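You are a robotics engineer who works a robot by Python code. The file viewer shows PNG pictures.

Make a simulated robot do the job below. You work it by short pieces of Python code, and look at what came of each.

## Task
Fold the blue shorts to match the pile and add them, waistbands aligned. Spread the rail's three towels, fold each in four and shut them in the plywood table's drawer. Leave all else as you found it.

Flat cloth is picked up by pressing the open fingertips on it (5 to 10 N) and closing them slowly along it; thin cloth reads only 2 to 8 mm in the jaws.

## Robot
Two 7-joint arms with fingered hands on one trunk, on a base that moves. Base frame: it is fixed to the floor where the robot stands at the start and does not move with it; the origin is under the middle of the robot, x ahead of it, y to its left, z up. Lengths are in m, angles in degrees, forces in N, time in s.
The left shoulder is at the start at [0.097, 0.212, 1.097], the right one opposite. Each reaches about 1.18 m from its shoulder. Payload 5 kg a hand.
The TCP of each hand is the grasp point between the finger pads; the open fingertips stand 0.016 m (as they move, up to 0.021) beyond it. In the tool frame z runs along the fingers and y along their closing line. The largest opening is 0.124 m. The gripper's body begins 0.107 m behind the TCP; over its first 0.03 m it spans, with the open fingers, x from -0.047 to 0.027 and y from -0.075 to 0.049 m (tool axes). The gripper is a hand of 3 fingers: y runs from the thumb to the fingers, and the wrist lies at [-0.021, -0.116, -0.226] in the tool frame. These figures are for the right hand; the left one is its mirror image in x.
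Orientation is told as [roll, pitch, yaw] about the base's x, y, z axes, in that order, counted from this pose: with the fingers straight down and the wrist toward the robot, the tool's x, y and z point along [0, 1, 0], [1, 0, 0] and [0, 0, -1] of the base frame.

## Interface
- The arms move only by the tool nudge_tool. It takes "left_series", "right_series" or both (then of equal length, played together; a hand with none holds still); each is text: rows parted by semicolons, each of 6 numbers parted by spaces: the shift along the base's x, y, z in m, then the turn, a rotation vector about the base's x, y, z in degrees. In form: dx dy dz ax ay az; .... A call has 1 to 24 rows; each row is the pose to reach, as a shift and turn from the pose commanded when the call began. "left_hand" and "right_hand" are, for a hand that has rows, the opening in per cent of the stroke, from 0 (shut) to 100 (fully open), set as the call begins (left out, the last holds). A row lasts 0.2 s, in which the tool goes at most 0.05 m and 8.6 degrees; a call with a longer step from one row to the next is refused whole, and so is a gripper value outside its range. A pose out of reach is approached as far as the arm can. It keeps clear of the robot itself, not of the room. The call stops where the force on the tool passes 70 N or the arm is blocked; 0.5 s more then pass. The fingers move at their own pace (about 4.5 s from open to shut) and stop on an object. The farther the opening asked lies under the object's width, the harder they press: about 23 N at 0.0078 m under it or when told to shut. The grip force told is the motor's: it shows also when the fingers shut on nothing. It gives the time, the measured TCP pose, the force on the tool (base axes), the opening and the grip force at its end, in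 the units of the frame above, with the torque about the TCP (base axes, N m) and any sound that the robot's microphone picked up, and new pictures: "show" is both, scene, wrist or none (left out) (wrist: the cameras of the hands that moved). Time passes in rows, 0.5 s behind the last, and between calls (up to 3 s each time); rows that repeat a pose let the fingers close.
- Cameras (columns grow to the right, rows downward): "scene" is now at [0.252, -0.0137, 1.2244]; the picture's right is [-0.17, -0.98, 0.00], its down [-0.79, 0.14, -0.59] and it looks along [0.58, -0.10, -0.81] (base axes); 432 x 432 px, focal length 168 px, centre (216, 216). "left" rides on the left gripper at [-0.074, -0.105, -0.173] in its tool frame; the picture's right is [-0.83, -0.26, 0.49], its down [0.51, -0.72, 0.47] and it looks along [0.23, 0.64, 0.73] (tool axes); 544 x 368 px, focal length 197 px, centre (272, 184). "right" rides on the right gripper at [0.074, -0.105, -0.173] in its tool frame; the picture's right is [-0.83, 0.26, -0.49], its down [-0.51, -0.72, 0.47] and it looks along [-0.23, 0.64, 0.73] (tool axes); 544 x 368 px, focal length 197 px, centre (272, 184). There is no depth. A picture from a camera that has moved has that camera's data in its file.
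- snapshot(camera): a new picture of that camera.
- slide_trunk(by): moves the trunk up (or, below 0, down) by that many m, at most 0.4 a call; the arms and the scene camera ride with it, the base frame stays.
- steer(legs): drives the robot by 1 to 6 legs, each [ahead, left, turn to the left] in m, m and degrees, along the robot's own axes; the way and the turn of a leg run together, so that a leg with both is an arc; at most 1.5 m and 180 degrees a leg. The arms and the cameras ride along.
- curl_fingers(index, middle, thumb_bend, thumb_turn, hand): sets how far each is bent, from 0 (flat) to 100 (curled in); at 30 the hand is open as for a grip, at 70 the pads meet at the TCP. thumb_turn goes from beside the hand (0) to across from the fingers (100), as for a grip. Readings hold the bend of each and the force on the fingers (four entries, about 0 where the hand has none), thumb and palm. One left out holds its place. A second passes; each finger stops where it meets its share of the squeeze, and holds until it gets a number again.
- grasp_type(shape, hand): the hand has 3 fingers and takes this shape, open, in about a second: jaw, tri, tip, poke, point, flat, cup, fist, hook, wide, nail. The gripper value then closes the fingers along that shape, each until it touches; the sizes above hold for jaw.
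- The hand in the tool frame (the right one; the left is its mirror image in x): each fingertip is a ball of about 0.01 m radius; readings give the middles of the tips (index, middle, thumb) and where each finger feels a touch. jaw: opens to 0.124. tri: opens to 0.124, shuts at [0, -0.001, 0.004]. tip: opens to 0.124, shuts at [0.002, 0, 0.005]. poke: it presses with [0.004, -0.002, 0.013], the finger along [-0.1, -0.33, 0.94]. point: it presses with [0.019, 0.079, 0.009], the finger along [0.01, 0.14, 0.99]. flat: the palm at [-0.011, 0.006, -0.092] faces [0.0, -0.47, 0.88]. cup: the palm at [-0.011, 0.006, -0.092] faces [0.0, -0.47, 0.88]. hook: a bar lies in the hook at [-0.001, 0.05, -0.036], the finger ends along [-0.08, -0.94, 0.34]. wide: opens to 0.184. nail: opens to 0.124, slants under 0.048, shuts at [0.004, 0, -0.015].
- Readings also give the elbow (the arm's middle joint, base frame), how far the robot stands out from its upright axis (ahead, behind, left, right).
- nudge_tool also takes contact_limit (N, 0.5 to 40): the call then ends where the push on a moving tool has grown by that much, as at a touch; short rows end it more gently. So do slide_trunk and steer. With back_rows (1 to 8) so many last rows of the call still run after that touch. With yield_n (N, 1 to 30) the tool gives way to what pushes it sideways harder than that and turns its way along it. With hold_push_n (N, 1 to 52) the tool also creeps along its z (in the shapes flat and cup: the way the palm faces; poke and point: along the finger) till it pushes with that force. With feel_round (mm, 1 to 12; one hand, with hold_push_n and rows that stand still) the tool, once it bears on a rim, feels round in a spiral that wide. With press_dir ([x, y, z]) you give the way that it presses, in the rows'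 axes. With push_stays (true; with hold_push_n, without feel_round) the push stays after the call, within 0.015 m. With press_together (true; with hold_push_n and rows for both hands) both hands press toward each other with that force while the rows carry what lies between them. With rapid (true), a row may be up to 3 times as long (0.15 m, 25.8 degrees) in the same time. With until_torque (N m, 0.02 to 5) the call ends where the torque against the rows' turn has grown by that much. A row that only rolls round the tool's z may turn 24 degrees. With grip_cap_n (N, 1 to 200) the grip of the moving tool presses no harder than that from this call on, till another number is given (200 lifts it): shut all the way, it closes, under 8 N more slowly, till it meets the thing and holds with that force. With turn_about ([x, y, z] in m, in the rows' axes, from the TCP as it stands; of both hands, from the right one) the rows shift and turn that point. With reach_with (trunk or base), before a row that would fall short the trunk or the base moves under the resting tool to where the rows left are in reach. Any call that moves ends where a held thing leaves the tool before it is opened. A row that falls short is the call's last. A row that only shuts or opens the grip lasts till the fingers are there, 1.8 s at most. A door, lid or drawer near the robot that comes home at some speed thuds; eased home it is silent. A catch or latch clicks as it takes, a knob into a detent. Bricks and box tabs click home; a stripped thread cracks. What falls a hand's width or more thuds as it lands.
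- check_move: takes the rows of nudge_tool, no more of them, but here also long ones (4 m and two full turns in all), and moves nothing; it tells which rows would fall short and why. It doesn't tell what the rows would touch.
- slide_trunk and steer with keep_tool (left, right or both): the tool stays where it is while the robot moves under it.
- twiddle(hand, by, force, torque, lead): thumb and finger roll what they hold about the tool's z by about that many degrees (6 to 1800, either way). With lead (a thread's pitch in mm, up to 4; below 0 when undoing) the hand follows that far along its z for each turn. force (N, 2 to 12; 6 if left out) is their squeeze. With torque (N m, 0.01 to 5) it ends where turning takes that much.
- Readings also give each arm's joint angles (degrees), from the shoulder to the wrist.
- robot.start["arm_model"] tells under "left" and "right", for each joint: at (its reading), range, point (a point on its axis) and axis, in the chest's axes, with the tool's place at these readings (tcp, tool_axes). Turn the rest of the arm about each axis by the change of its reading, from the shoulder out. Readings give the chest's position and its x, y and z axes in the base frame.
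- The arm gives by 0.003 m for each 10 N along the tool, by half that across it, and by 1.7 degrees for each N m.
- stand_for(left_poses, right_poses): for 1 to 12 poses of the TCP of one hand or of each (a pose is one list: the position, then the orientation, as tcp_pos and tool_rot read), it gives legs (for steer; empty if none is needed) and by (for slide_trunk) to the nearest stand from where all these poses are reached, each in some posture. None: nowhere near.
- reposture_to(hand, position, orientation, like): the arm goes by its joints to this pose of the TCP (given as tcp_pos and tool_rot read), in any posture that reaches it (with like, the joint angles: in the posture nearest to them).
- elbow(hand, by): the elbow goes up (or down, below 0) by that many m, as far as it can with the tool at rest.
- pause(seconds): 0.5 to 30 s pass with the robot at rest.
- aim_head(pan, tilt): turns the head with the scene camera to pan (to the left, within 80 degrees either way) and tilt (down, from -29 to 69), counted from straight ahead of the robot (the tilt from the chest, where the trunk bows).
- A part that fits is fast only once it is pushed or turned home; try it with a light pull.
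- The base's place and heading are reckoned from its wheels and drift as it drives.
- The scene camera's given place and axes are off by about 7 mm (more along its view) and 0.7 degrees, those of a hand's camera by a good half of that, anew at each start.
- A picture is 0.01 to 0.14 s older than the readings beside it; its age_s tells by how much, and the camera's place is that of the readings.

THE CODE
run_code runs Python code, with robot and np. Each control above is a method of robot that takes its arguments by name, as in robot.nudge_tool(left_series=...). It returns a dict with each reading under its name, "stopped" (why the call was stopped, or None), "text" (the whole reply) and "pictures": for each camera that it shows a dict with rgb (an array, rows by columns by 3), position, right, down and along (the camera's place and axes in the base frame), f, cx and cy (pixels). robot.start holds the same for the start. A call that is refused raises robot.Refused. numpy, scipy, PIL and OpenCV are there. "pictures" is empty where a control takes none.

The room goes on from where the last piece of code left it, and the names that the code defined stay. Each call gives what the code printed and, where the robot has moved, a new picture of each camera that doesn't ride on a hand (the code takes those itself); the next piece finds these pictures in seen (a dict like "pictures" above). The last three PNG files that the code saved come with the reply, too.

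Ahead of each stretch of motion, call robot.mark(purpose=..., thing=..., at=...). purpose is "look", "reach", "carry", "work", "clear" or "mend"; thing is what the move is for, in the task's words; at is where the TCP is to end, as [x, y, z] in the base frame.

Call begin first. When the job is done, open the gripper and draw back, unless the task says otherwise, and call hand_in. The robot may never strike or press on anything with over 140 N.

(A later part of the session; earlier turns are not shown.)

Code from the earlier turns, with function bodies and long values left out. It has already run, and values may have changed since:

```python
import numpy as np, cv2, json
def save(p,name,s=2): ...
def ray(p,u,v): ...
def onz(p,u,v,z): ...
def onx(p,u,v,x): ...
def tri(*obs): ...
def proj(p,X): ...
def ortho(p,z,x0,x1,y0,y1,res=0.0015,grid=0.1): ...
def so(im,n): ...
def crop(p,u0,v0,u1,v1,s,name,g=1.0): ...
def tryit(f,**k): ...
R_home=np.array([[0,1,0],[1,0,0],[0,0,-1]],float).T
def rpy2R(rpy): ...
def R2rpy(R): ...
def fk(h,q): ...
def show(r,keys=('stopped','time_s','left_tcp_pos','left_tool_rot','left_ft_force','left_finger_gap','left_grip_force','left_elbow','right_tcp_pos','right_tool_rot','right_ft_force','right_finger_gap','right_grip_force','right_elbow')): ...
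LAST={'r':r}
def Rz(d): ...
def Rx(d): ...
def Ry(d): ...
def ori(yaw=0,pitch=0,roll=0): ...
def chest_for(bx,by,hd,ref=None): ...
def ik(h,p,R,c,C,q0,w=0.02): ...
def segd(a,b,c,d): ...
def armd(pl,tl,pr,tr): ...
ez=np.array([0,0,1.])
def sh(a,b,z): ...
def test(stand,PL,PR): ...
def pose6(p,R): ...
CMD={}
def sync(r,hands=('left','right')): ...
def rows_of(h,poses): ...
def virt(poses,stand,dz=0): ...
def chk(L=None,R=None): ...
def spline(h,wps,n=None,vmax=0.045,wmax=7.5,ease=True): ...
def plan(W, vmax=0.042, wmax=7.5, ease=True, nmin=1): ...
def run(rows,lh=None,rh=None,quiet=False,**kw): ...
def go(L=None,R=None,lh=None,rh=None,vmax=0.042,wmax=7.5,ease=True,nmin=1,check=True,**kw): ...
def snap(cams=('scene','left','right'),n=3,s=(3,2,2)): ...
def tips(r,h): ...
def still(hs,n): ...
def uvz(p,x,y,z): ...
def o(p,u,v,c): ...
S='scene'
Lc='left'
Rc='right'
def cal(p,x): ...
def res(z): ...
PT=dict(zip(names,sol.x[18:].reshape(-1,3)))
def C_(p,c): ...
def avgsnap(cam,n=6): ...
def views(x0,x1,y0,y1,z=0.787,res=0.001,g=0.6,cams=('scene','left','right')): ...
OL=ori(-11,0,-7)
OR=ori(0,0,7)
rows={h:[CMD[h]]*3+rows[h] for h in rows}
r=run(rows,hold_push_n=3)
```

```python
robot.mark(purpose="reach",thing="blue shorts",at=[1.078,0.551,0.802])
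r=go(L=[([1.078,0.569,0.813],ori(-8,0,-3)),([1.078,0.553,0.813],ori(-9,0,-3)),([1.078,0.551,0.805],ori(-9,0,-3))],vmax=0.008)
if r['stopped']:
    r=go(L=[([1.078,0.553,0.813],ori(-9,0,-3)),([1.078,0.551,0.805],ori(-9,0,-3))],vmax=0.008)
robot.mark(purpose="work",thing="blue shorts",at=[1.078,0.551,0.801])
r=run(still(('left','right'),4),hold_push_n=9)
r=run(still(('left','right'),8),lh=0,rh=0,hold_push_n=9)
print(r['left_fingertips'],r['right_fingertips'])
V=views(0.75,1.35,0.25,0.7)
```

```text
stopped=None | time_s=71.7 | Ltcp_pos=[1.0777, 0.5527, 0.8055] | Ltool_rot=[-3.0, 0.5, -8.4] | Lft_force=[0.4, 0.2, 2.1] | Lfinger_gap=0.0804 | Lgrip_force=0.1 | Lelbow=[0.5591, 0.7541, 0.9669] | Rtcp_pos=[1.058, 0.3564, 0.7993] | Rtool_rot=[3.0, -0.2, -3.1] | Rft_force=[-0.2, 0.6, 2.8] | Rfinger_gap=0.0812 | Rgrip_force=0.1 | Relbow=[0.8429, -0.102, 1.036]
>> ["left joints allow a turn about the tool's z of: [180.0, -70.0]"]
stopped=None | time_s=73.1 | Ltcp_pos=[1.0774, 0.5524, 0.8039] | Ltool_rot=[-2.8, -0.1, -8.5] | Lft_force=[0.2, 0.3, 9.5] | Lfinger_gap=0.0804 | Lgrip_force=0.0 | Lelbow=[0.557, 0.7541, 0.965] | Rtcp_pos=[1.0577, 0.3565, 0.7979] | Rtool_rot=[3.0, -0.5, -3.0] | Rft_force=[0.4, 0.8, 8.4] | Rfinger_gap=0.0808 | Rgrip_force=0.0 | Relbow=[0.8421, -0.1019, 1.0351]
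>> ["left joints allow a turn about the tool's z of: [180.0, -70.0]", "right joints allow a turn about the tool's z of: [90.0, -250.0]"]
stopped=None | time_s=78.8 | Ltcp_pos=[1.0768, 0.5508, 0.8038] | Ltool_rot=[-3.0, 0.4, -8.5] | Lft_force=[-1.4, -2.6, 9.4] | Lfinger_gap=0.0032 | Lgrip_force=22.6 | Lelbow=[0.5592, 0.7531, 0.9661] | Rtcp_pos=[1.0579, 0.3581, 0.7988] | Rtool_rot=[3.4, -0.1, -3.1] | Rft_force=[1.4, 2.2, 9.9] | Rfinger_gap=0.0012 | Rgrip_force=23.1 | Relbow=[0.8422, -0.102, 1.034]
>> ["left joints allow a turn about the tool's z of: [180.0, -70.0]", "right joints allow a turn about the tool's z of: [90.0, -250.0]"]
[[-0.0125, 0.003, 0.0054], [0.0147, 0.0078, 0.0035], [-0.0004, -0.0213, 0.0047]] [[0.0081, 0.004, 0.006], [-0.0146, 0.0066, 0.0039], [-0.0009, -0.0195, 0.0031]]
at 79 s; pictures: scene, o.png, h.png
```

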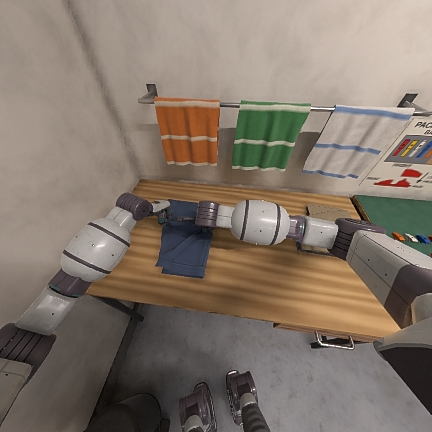

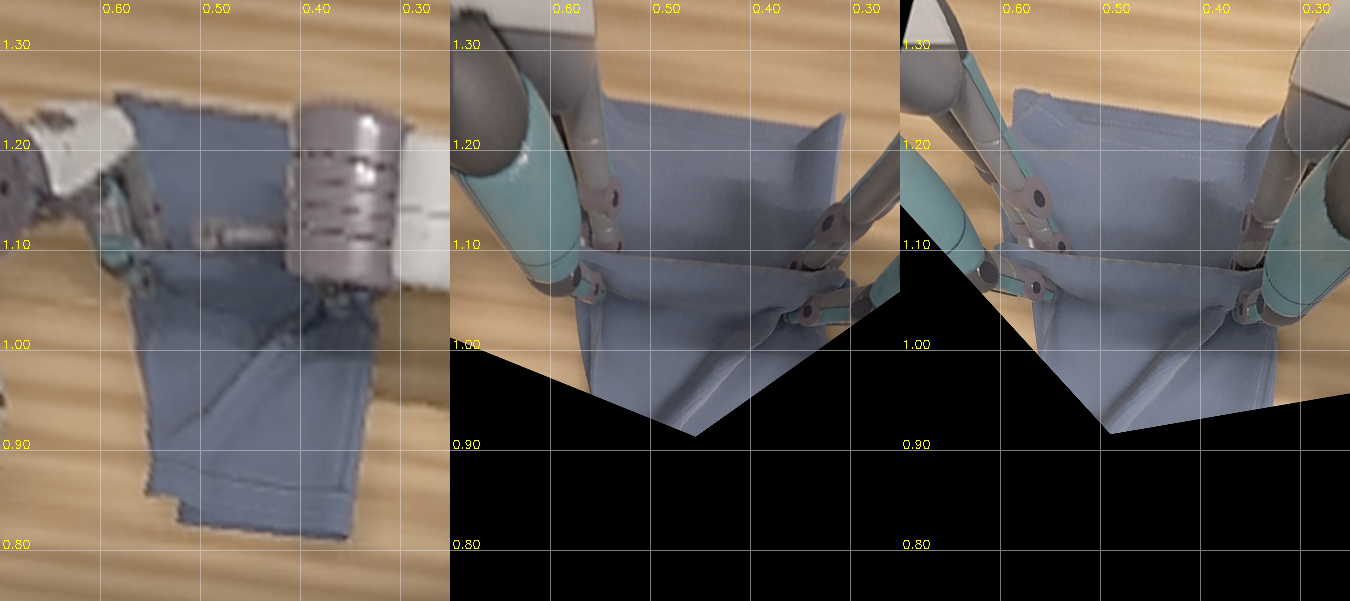

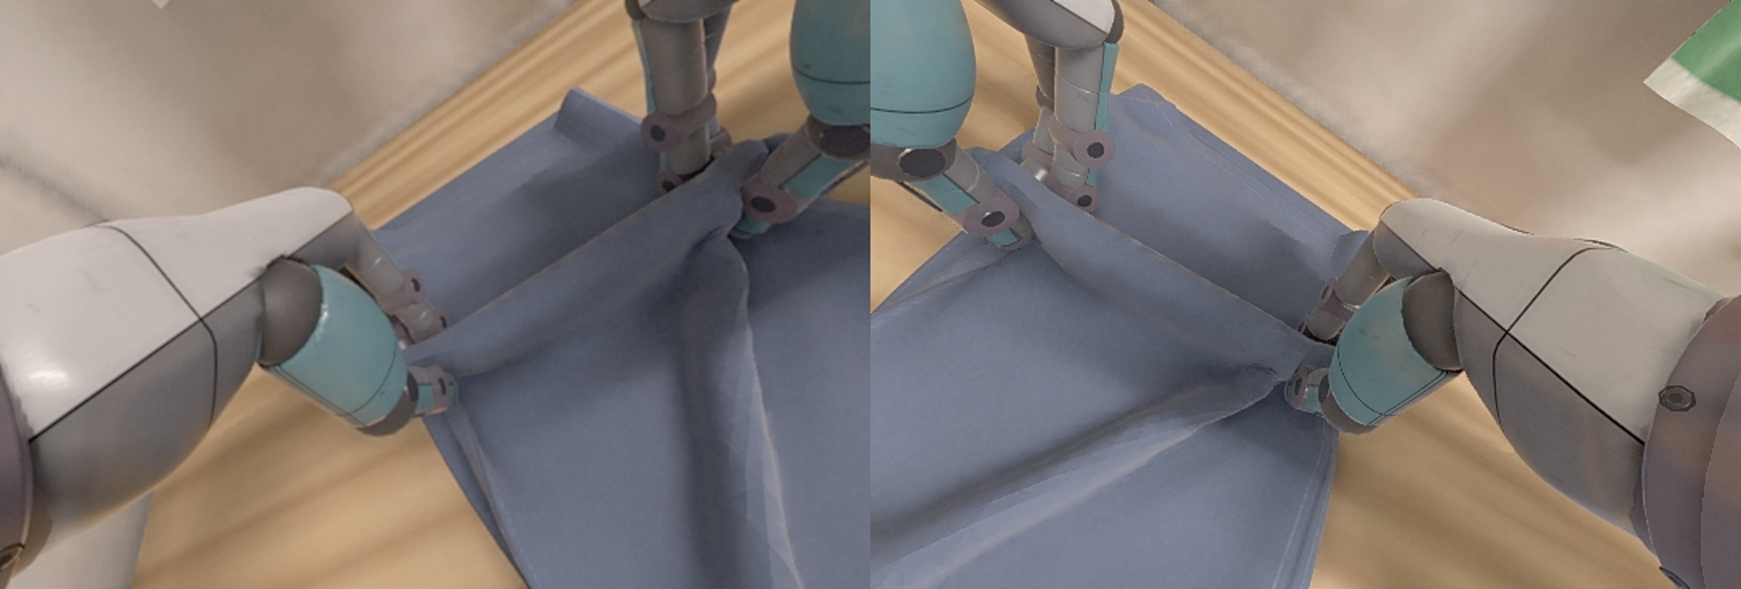

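```python
sync(LAST['r']); show(LAST['r'])
Pn=np.array([0.940,-0.068,0]); e1=Rz(-8)[:,0]; e2=-Rz(-8)[:,1]
def pile(d,s,z): return Pn+d*e1+s*e2+z*ez
def oriP(yaw,tilt,roll): return Rz(yaw)@Rx(roll)@Ry(tilt)@R_home   # tilt>0: fingers point back (to the thumb side)
pl0,pr0=CMD['left'][0],CMD['right'][0]; print(np.linalg.norm((pl0-pr0)[:2]),np.degrees(np.arctan2(pl0[0]-pr0[0],pl0[1]-pr0[1])))
def laypath(rl=14,rr=20,tl=40):
    L=[];R=[]
    for s,z,t in [(-0.02,1.08,0),(0.05,1.02,5),(0.15,0.92,20),(0.245,0.83,tl)]:
        L.append((pile(0.226,s,z),oriP(-101,t,rl))); R.append((pile(0.033,s,z),oriP(-95,t,rr)))
    return L,R
liftL=(pl0+[0,0,0.28],CMD['left'][1]); liftR=(pr0+[0,0,0.28],CMD['right'][1])
L,R=laypath()
for s in [(0.36,0.05,-35),(0.36,0.05,-50),(0.36,0.12,-50),(0.34,0.0,-25),(0.36,0.15,-65)]:
    print(s); chk([liftL]+virt(L,s),[liftR]+virt(R,s))
    c,C=chest_for(*s); ql=np.array(LAST['r']['left_joint angles']); qr=np.array(LAST['r']['right_joint angles'])
    for (pl,Rl),(pr,Rr) in zip(L,R):
        ql,el,a=ik('left',pl,Rl,c,C,ql); qr,er,b=ik('right',pr,Rr,c,C,qr)
        print('  err %.0f %.0f'%(el,er),'Lel',a[3].round(2),'Lw',a[5].round(2),'Rel',b[3].round(2),'Rw',b[5].round(2),'d %.2f'%armd(a,pl,b,pr),ql.round(0),qr.round(0))
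```

```text
stopped=None | time_s=78.8 | Ltcp_pos=[1.0768, 0.5508, 0.8038] | Ltool_rot=[-3.0, 0.4, -8.5] | Lft_force=[-1.4, -2.6, 9.4] | Lfinger_gap=0.0032 | Lgrip_force=22.6 | Lelbow=[0.5592, 0.7531, 0.9661] | Rtcp_pos=[1.0579, 0.3581, 0.7988] | Rtool_rot=[3.4, -0.1, -3.1] | Rft_force=[1.4, 2.2, 9.9] | Rfinger_gap=0.0012 | Rgrip_force=23.1 | Relbow=[0.8422, -0.102, 1.034]
0.19362463686215137 5.601649137954989
(0.36, 0.05, -35)
every row is in reach
  err 0 0 Lel [0.93 0.36 1.1 ] Lw [1.16 0.04 1.3 ] Rel [ 0.72 -0.34  1.34] Rw [0.89 0.07 1.28] d 0.19 [ 63.  52. -22. 100.  79. -83. -44.] [ 115.   -8.  -96.  100.   67. -115.  170.]
  err 0 0 Lel [0.93 0.3  1.08] Lw [ 1.14 -0.05  1.25] Rel [ 0.68 -0.41  1.31] Rw [ 0.87 -0.02  1.23] d 0.19 [ 65.  44. -29.  97.  69. -82. -40.] [ 111.    2. -100.  106.   62. -106.  168.]
  err 0 0 Lel [0.94 0.18 1.06] Lw [ 1.11 -0.21  1.17] Rel [ 0.58 -0.52  1.25] Rw [ 0.85 -0.18  1.15] d 0.19 [ 71.  31. -43.  86.  51. -85. -34.] [ 104.   20. -103.  109.   54.  -84.  159.]
  err 0 0 Lel [0.91 0.02 1.08] Lw [ 1.08 -0.39  1.07] Rel [ 0.47 -0.58  1.2 ] Rw [ 0.83 -0.36  1.05] d 0.19 [ 79.  12. -57.  58.  37. -88. -30.] [  96.   34. -102.  101.   61.  -56.  136.]
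(0.36, 0.05, -50)
every row is in reach
  err 0 0 Lel [0.93 0.33 1.06] Lw [1.16 0.04 1.3 ] Rel [ 0.67 -0.31  1.31] Rw [0.89 0.07 1.28] d 0.19 [ 34.  55.  16. 107.  77. -90. -44.] [ 111.  -22.  -93.   93.   60. -115.  161.]
  err 0 0 Lel [0.93 0.28 1.04] Lw [ 1.14 -0.05  1.25] Rel [ 0.63 -0.39  1.28] Rw [ 0.87 -0.02  1.23] d 0.19 [ 41.  51.   3. 105.  66. -88. -40.] [ 108.  -13.  -97.   99.   57. -106.  159.]
  err 0 0 Lel [0.93 0.16 1.01] Lw [ 1.11 -0.21  1.17] Rel [ 0.53 -0.48  1.22] Rw [ 0.85 -0.18  1.15] d 0.19 [ 52.  40. -17.  95.  46. -92. -35.] [ 100.    4. -100.  101.   52.  -85.  150.]
  err 0 0 Lel [0.91 0.02 1.02] Lw [ 1.08 -0.39  1.07] Rel [ 0.43 -0.53  1.15] Rw [ 0.83 -0.36  1.05] d 0.19 [ 65.  26. -34.  72.  28. -96. -32.] [ 91.  17. -96.  92.  62. -61. 125.]
(0.36, 0.12, -50)
every row is in reach
  err 0 0 Lel [0.96 0.39 1.12] Lw [1.16 0.04 1.3 ] Rel [ 0.64 -0.3   1.3 ] Rw [0.89 0.07 1.28] d 0.19 [ 44.  62.  -4. 104.  80. -79. -38.] [ 109.  -15.  -92.   96.   55. -115.  156.]
  err 0 0 Lel [0.97 0.32 1.08] Lw [ 1.14 -0.05  1.25] Rel [ 0.6  -0.36  1.26] Rw [ 0.87 -0.02  1.23] d 0.19 [ 52.  54. -15. 101.  68. -81. -35.] [ 105.   -6.  -95.  100.   52. -106.  153.]
  err 0 0 Lel [0.96 0.19 1.05] Lw [ 1.11 -0.21  1.17] Rel [ 0.49 -0.44  1.2 ] Rw [ 0.85 -0.18  1.15] d 0.19 [ 63.  40. -31.  88.  49. -87. -30.] [ 97.  10. -96. 100.  50. -84. 141.]
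  err 0 0 Lel [0.92 0.02 1.07] Lw [ 1.08 -0.39  1.07] Rel [ 0.41 -0.46  1.13] Rw [ 0.83 -0.36  1.05] d 0.19 [ 75.  22. -46.  59.  34. -90. -29.] [ 88.  20. -90.  87.  64. -62. 114.]
(0.34, 0.0, -25)
right hand would fall short: row 2 (row 2: joint 6, 7 at its end (1 is at the shoulder); short by 0.012 m and 2.0 degrees; another posture of the arm reaches the last pose; with reach_with the robot looks for a place from which the rows are in reach)
  err 0 9 Lel [0.88 0.32 1.1 ] Lw [1.16 0.04 1.3 ] Rel [ 0.75 -0.35  1.35] Rw [0.89 0.07 1.29] d 0.18 [ 70.  42. -27.  92.  78. -86. -51.] [ 116.   -4.  -97.   98.   71. -115.  172.]
  err 0 0 Lel [0.89 0.27 1.08] Lw [ 1.14 -0.05  1.25] Rel [ 0.72 -0.43  1.29] Rw [ 0.87 -0.02  1.23] d 0.19 [ 71.  36. -34.  90.  69. -84. -47.] [ 108.    6.  -97.  106.   62. -112.  172.]
  err 0 0 Lel [0.89 0.16 1.06] Lw [ 1.11 -0.21  1.17] Rel [ 0.62 -0.55  1.23] Rw [ 0.85 -0.18  1.15] d 0.19 [ 74.  23. -47.  80.  51. -85. -40.] [ 101.   25. -100.  112.   53.  -90.  164.]
  err 0 0 Lel [ 0.87 -0.    1.09] Lw [ 1.08 -0.39  1.07] Rel [ 0.5  -0.63  1.19] Rw [ 0.83 -0.36  1.05] d 0.19 [ 81.   5. -60.  52.  38. -85. -36.] [ 93.  42. -99. 107.  56. -59. 144.]
(0.36, 0.15, -65)
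right hand would fall short: row 2 (row 2: joint 2, 6 at its end (1 is at the shoulder); short by 0.025 m and 1.0 degrees; the last pose is in reach with the trunk moved by -0.05 m; with reach_with the robot looks for a place from which the rows are in reach)
  err 0 18 Lel [0.94 0.3  1.01] Lw [1.16 0.04 1.3 ] Rel [ 0.57 -0.28  1.27] Rw [0.87 0.05 1.29] d 0.19 [ 26.  49.  35. 108.  68. -98. -43.] [ 105.  -23.  -90.   95.   48. -109.  146.]
  err 0 0 Lel [0.94 0.26 1.01] Lw [ 1.14 -0.05  1.25] Rel [ 0.54 -0.31  1.24] Rw [ 0.87 -0.02  1.23] d 0.19 [ 31.  47.  22. 105.  59. -94. -40.] [ 102.  -18.  -93.   93.   47. -103.  142.]
  err 0 0 Lel [0.94 0.16 0.99] Lw [ 1.11 -0.21  1.17] Rel [ 0.45 -0.37  1.17] Rw [ 0.85 -0.18  1.15] d 0.19 [ 45.  41.  -1.  94.  40. -95. -35.] [ 94.  -4. -93.  90.  48. -82. 130.]
  err 0 0 Lel [0.91 0.01 1.01] Lw [ 1.08 -0.39  1.07] Rel [ 0.39 -0.37  1.11] Rw [ 0.83 -0.36  1.05] d 0.19 [ 61.  30. -19.  67.  22. -97. -33.] [ 85.   2. -86.  73.  64. -65. 100.]
at 79 s; pictures: scene
```

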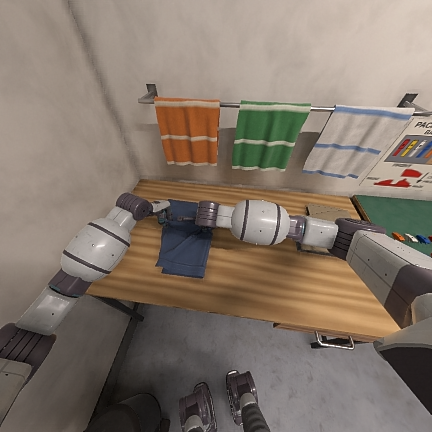

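```python
robot.mark(purpose="work",thing="blue shorts",at=[1.04,0.36,1.085])
RL,RR=CMD['left'][1],CMD['right'][1]
r=go(L=[(pl0+[0,-0.002,0.05],RL),(pl0+[-0.015,-0.002,0.283],RL)],R=[(pr0+[0,0.001,0.053],RR),(pr0+[-0.015,0.001,0.288],RR)],vmax=0.022)
P=snap()
```

```text
stopped=None | time_s=82.0 | Ltcp_pos=[1.0624, 0.5487, 1.0802] | Ltool_rot=[-3.0, 0.4, -8.5] | Lft_force=[0.0, -4.3, -1.3] | Lfinger_gap=0.0024 | Lgrip_force=23.1 | Lelbow=[0.6362, 0.787, 1.061] | Rtcp_pos=[1.0428, 0.3582, 1.0817] | Rtool_rot=[3.3, 0.0, -3.1] | Rft_force=[0.3, 3.9, -1.3] | Rfinger_gap=0.0 | Rgrip_force=23.4 | Relbow=[0.914, -0.0872, 1.156]
>> ["left joints allow a turn about the tool's z of: [190.0, -140.0]", "right joints allow a turn about the tool's z of: [80.0, -250.0]"]
at 85 s; pictures: scene, s.png, l.png, r.png
```

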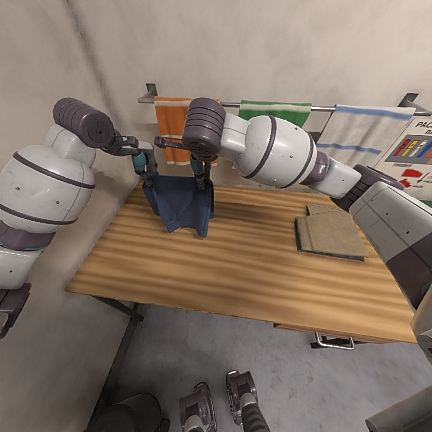

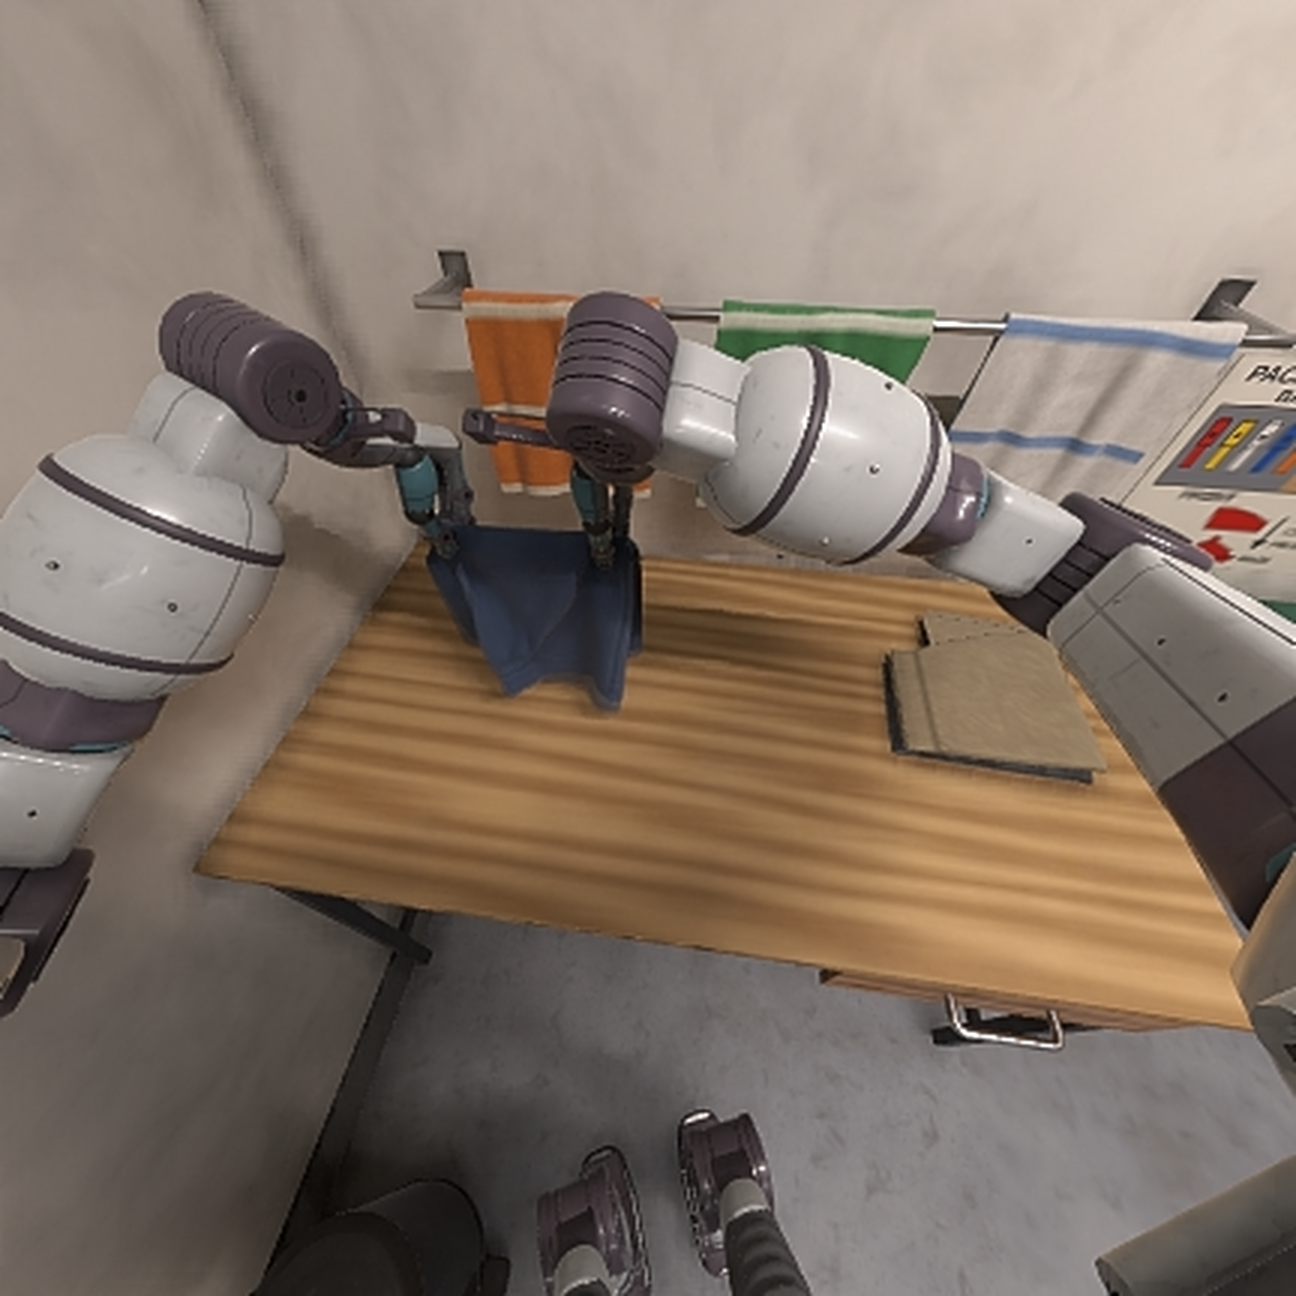

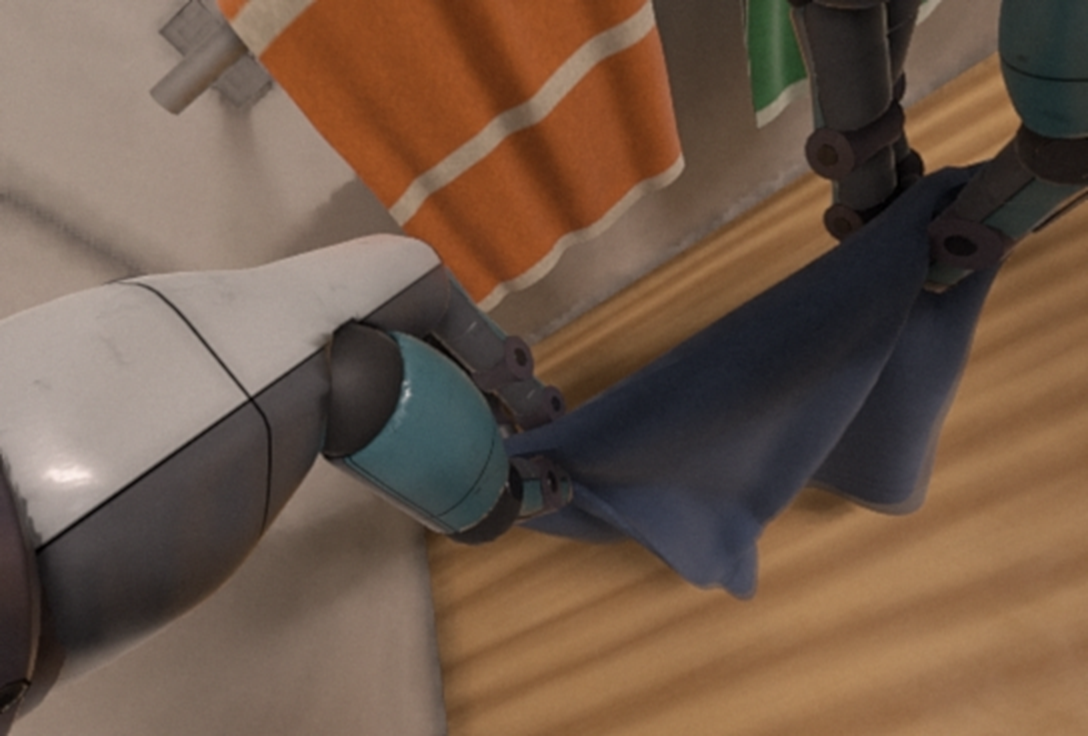

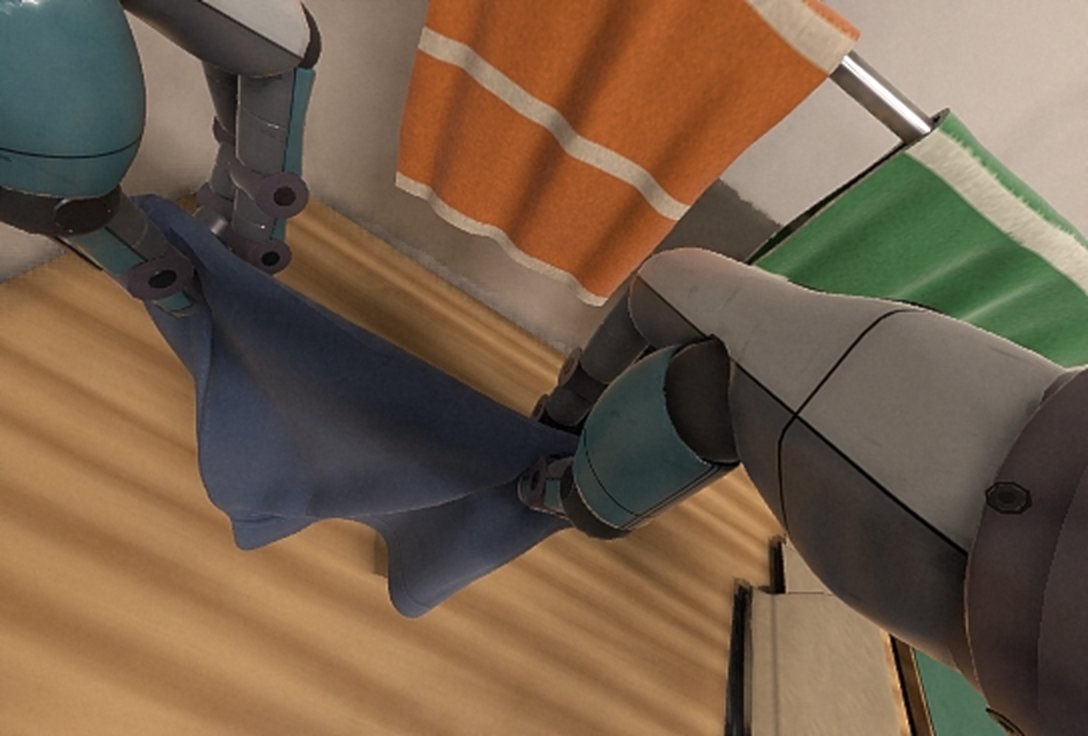

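```python
def leg_to(x,y,hd):
    x0,y0,h0=LAST['r']['robot x, y, heading']; t=hd-h0; d=Rz(-(h0+t/2))@np.array([x-x0,y-y0,0]); k=np.sinc(np.radians(t/2)/np.pi)
    return [round(float(d[0]/k),4),round(float(d[1]/k),4),round(float(t),2)]
robot.mark(purpose="carry",thing="blue shorts",at=[1.04,-0.12,1.08])
r=robot.steer(legs=[leg_to(0.36,0.10,-10)]); sync(r); show(r); print(r['robot x, y, heading'],r['stands out'])
def pair(mid,yaw,d=0.19,tilt=0,rl=-3,rr=3,splay=2.7):
    e=Rz(yaw)[:,1]; mid=np.array(mid,float)
    return (mid+e*d/2,oriP(yaw-splay,tilt,rl)),(mid-e*d/2,oriP(yaw+splay,tilt,rr))
mid=(CMD['left'][0]+CMD['right'][0])/2; dv=CMD['left'][0]-CMD['right'][0]; yaw0=np.degrees(np.arctan2(-dv[0],dv[1])); print(mid,yaw0,np.linalg.norm(dv))
m1=pile(0.13,-0.02,1.08); print(m1)
A=[pair(mid*(1-t)+m1*t,yaw0*(1-t)-98*t,rl=-3+24*t,rr=3+24*t) for t in (0.33,0.66,1)]
for s in [(0.36,0.10,-30),(0.36,0.10,-45),(0.36,0.08,-42)]:
    print(s); chk(virt([CMD['left']]+[a[0] for a in A],s),virt([CMD['right']]+[a[1] for a in A],s))
```

```text
stopped=None | time_s=87.4 | Ltcp_pos=[1.1, 0.0448, 1.0803] | Ltool_rot=[-3.0, 0.4, -35.8] | Lft_force=[-1.9, -3.5, -1.0] | Lfinger_gap=0.0004 | Lgrip_force=22.8 | Lelbow=[0.831, 0.4531, 1.0609] | Rtcp_pos=[0.9959, -0.116, 1.0815] | Rtool_rot=[3.2, 0.0, -30.4] | Rft_force=[2.2, 2.8, -1.2] | Rfinger_gap=0.0 | Rgrip_force=22.6 | Relbow=[0.6781, -0.451, 1.156]
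[0.3598, 0.104, -10.3] [0.8, 0.26, 0.52, 0.58]
[ 1.048  -0.0356  1.0809] -32.9185376352978 0.1915591031509597
[ 1.0715 -0.0663  1.08  ]
(0.36, 0.1, -30)
every row is in reach
(0.36, 0.1, -45)
every row is in reach
(0.36, 0.08, -42)
every row is in reach
at 88 s; pictures: scene
```

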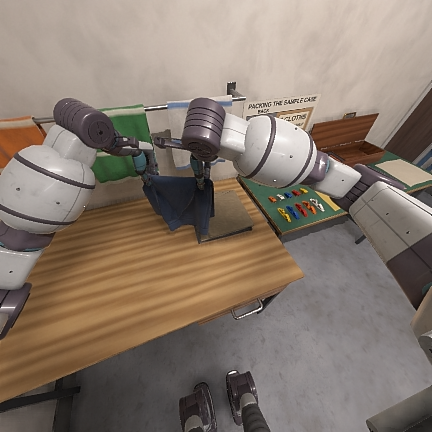

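```python
def lay(seq,dmid=0.13):
    A=[pair(pile(dmid,s,z),-98,tilt=t,rl=rl,rr=rl+6) for s,z,t,rl in seq]; return [a[0] for a in A],[a[1] for a in A]
L,R=lay([(0.05,1.02,5,21),(0.15,0.92,20,18),(0.245,0.83,45,6),(0.29,0.87,45,6)])
for s in [(0.36,0.10,-30),(0.36,0.10,-38),(0.36,0.10,-45),(0.36,0.06,-38)]:
    print(s); chk(virt([CMD['left']]+[a[0] for a in A]+L,s),virt([CMD['right']]+[a[1] for a in A]+R,s))
```

```text
(0.36, 0.1, -30)
left hand would fall short: row 7, 8 (row 7: the arm is stretched; short by 0.007 m and 1.0 degrees; the last pose is in reach with the trunk moved by -0.1 m; with reach_with the robot looks for a place from which the rows are in reach)
(0.36, 0.1, -38)
every row is in reach
(0.36, 0.1, -45)
every row is in reach
(0.36, 0.06, -38)
every row is in reach
at 90 s; pictures: scene
```

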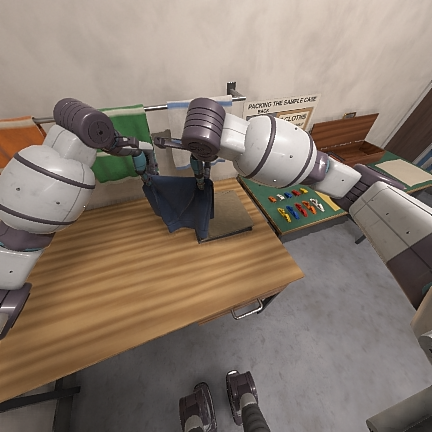

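```python
robot.mark(purpose="carry",thing="blue shorts",at=[float(v) for v in pile(0.035,-0.02,1.08)])
r=robot.steer(legs=[leg_to(0.36,0.08,-40)],keep_tool='both'); sync(r); show(r); print(r['robot x, y, heading'],r['stands out'])
mid=(CMD['left'][0]+CMD['right'][0])/2; dv=CMD['left'][0]-CMD['right'][0]; yaw0=np.degrees(np.arctan2(-dv[0],dv[1]))
m1=pile(0.125,-0.02,1.08)
A=[pair(mid*(1-t)+m1*t,yaw0*(1-t)-98*t,d=0.189,rl=-3+24*t,rr=3+24*t) for t in (0.2,0.4,0.6,0.8,1)]
r=go(L=[a[0] for a in A],R=[a[1] for a in A],wmax=4.5)
r2=robot.aim_head(pan=15,tilt=42); LAST['r']=r2
P=snap()
```

```text
stopped=None | time_s=94.2 | Ltcp_pos=[1.1002, 0.0534, 1.0804] | Ltool_rot=[-3.0, 0.3, -35.1] | Lft_force=[-1.5, -2.5, -1.1] | Lfinger_gap=0.0004 | Lgrip_force=22.6 | Lelbow=[0.858, 0.521, 1.1379] | Rtcp_pos=[0.9982, -0.1078, 1.0812] | Rtool_rot=[3.2, 0.2, -29.9] | Rft_force=[1.4, 2.0, -1.2] | Rfinger_gap=0.0 | Rgrip_force=23.2 | Relbow=[0.6189, -0.4061, 1.1589]
[0.3594, 0.0819, -39.4] [0.67, 0.26, 0.75, 0.29]
stopped=None | time_s=98.4 | Ltcp_pos=[1.1584, -0.0796, 1.0804] | Ltool_rot=[20.8, -0.1, -100.7] | Lft_force=[-7.8, 1.0, -0.5] | Lfinger_gap=0.0 | Lgrip_force=23.1 | Lelbow=[0.9291, 0.399, 1.1109] | Rtcp_pos=[0.9751, -0.0542, 1.08] | Rtool_rot=[27.1, 0.0, -95.6] | Rft_force=[7.1, -1.7, -2.5] | Rfinger_gap=0.0 | Rgrip_force=22.9 | Relbow=[0.6942, -0.3319, 1.3209]
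>> ["left joints allow a turn about the tool's z of: [160.0, -80.0]", "right joints allow a turn about the tool's z of: [0.0, -360.0]"]
at 100 s; pictures: scene, s.png, l.png, r.png
```

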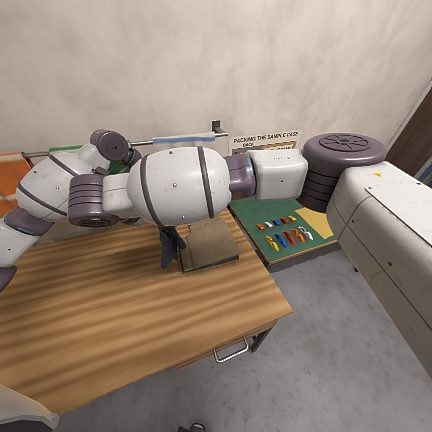

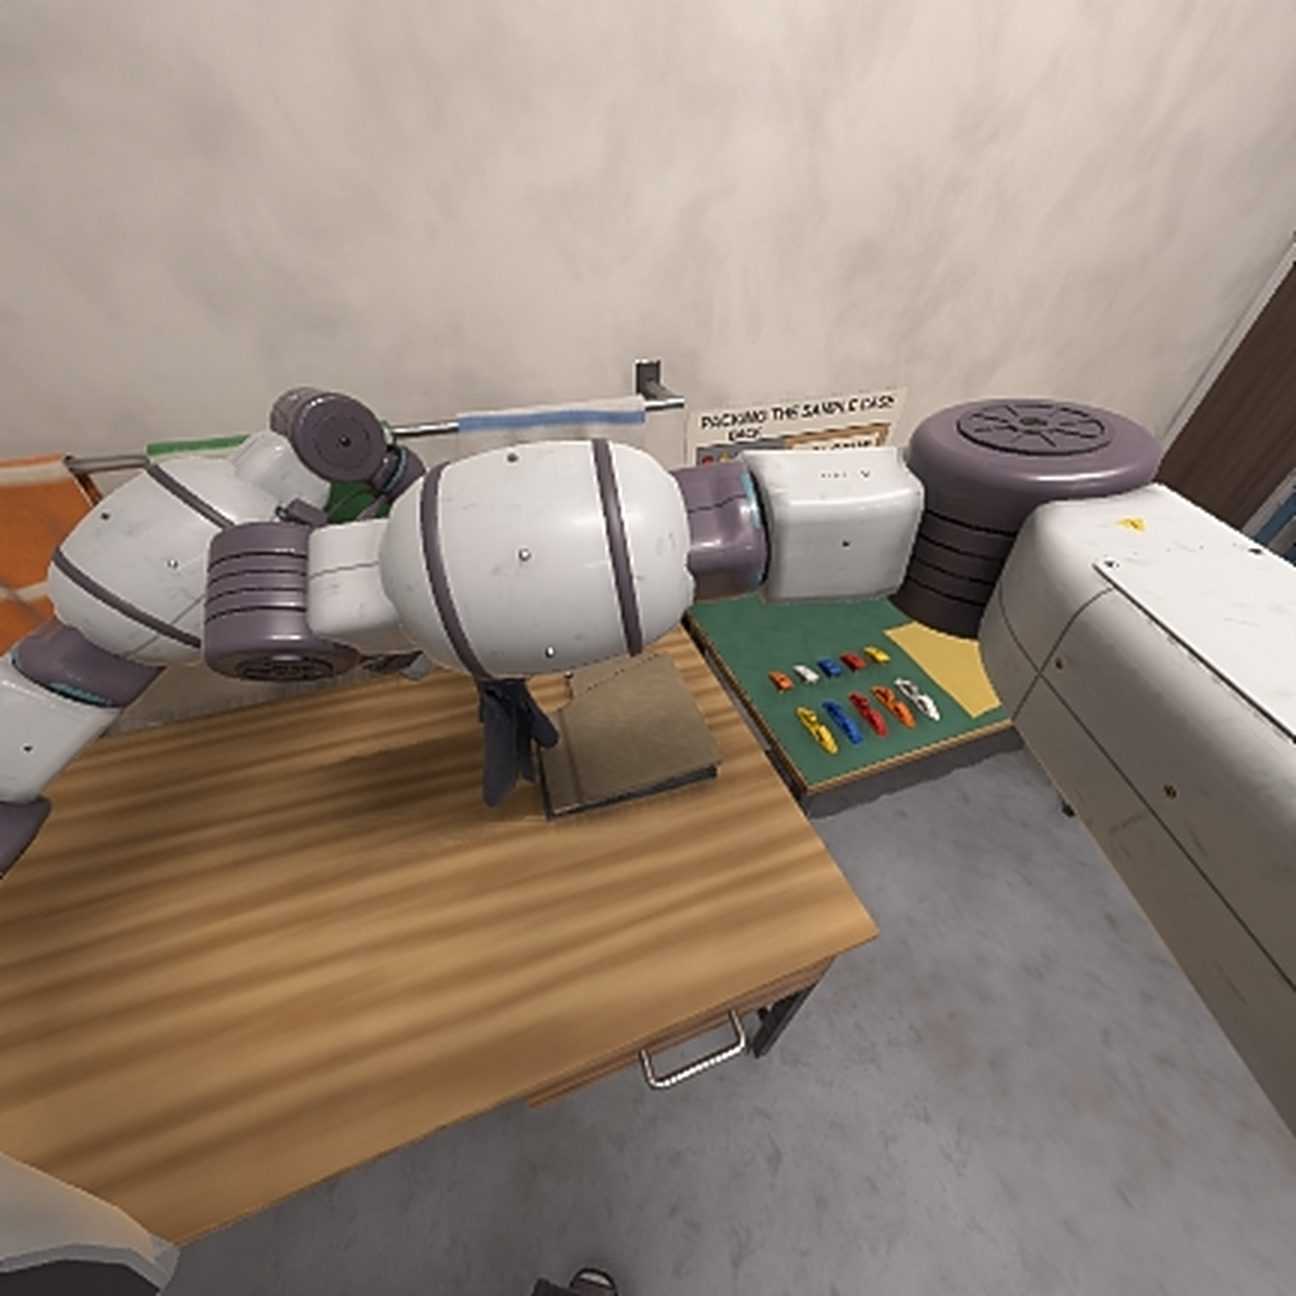

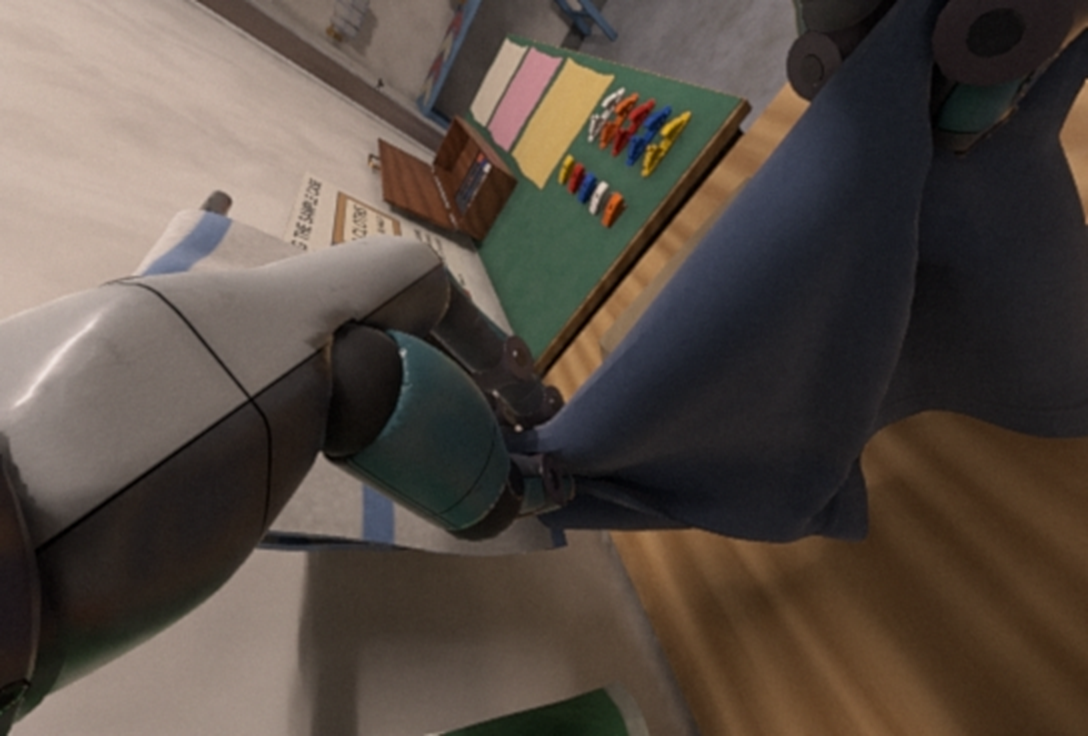

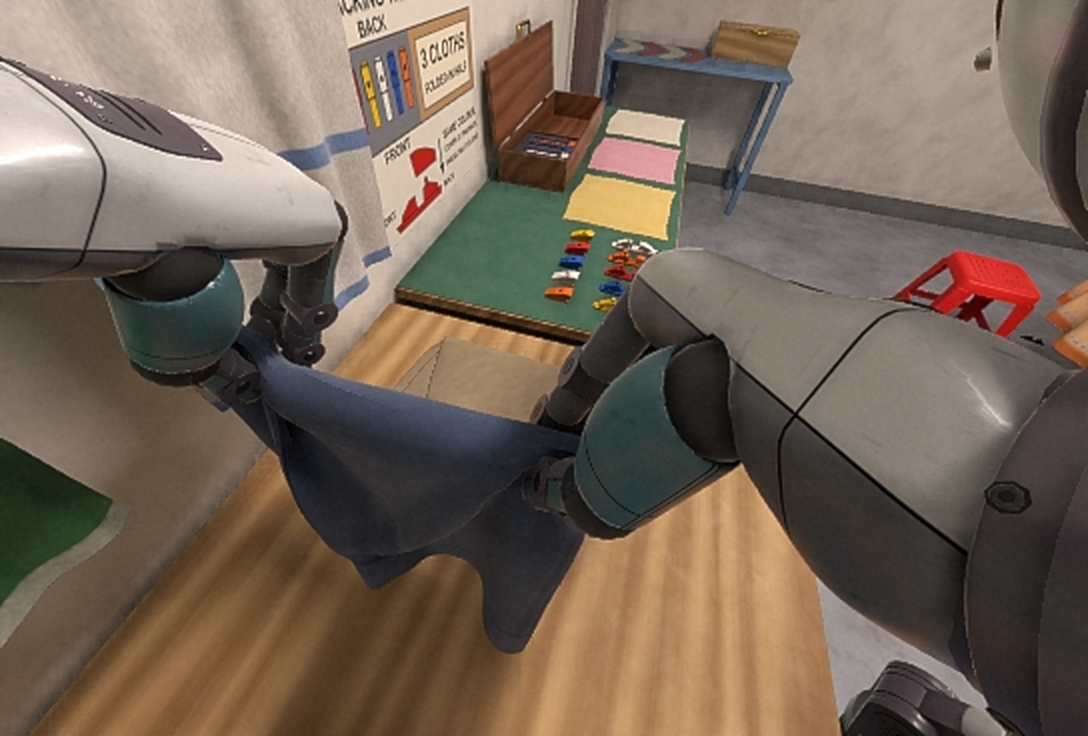

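```python
def inpile(X): X=np.array(X); return 'd=%.3f s=%.3f z=%.3f'%((X-Pn)@e1,(X-Pn)@e2,X[2])
X,e=tri((P[S],492/3,805/3),(P[Rc],512/2,652/2)); print('waist fold corner',inpile(X),e)
X,e=tri((P[Lc],866/2,538/2),(P[Rc],373/2,588/2)); print('waist outer corner',inpile(X),e)
X,e=tri((P[Lc],940/2,412/2),(P[Rc],440/2,556/2)); print('waist mid',inpile(X),e)
for nm,u,v in (('FR',719,762),('BR',668,654),('WN',557,809)): print(nm,inpile(onz(P[S],u/3,v/3,0.808)))
print('BR right cam',inpile(onz(P[Rc],447/2,338/2,0.808)))
print('table FR',onz(P[S],878/3,933/3,0.781),PT['tFR'])
crop(P[S],145,210,250,285,10,'a.png',0.6)
```

```text
waist fold corner d=0.033 s=-0.088 z=0.813 [0.0024, 0.0024]
waist outer corner d=0.159 s=-0.095 z=0.883 [0.0053, 0.0053]
waist mid d=0.085 s=-0.080 z=1.003 [0.008, 0.008]
FR d=0.009 s=0.260 z=0.808
BR d=0.272 s=0.264 z=0.808
WN d=0.003 s=0.003 z=0.808
BR right cam d=0.279 s=0.266 z=0.808
table FR [ 0.623  -0.3851  0.781 ] [ 0.6205 -0.3848  0.7809]
at 100 s; pictures: a.png
```

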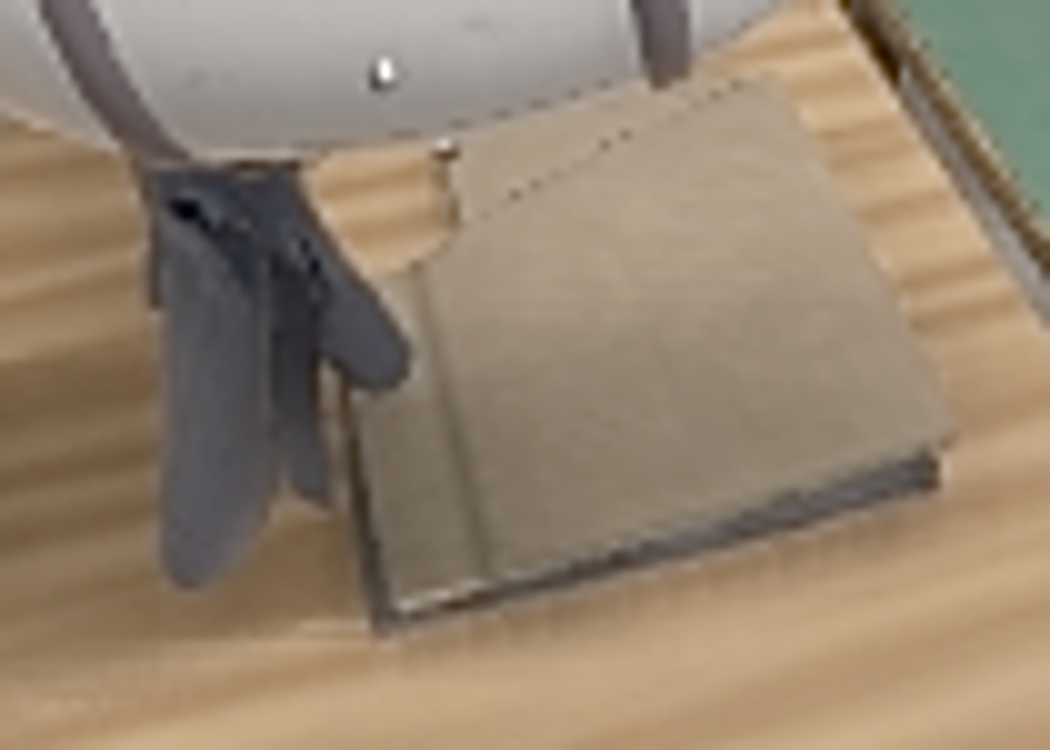

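```python
sync(LAST['r'])
def lay(seq,dmid=0.125):
    A=[pair(pile(dmid,s,z),-98,d=d,tilt=t,rl=rl,rr=rl+6) for s,z,t,rl,d in seq]; return [a[0] for a in A],[a[1] for a in A]
robot.mark(purpose="carry",thing="blue shorts",at=[float(v) for v in pile(0.035,0.25,0.83)])
L,R=lay([(-0.035,1.03,0,19,0.181),(-0.028,0.99,4,18,0.181),(0.03,0.965,12,17,0.181),(0.11,0.935,24,15,0.182),(0.18,0.89,35,11,0.184)])
r=go(L=L,R=R,vmax=0.02,wmax=4.5)
if r:
    P=snap()
```

```text
stopped=None | time_s=103.8 | Ltcp_pos=[1.1308, -0.276, 0.8902] | Ltool_rot=[13.6, 34.4, -93.2] | Lft_force=[-5.3, 2.9, -1.0] | Lfinger_gap=0.0 | Lgrip_force=23.1 | Lelbow=[0.9389, 0.103, 1.0737] | Rtcp_pos=[0.9465, -0.2505, 0.891] | Rtool_rot=[20.5, 33.0, -83.8] | Rft_force=[3.7, -1.2, -0.8] | Rfinger_gap=0.0 | Rgrip_force=23.2 | Relbow=[0.4811, -0.5192, 1.1592]
>> ["left joints allow a turn about the tool's z of: [70.0, -40.0]", "right joints allow a turn about the tool's z of: [60.0, -360.0]"]
at 104 s; pictures: scene, s.png, l.png, r.png
```

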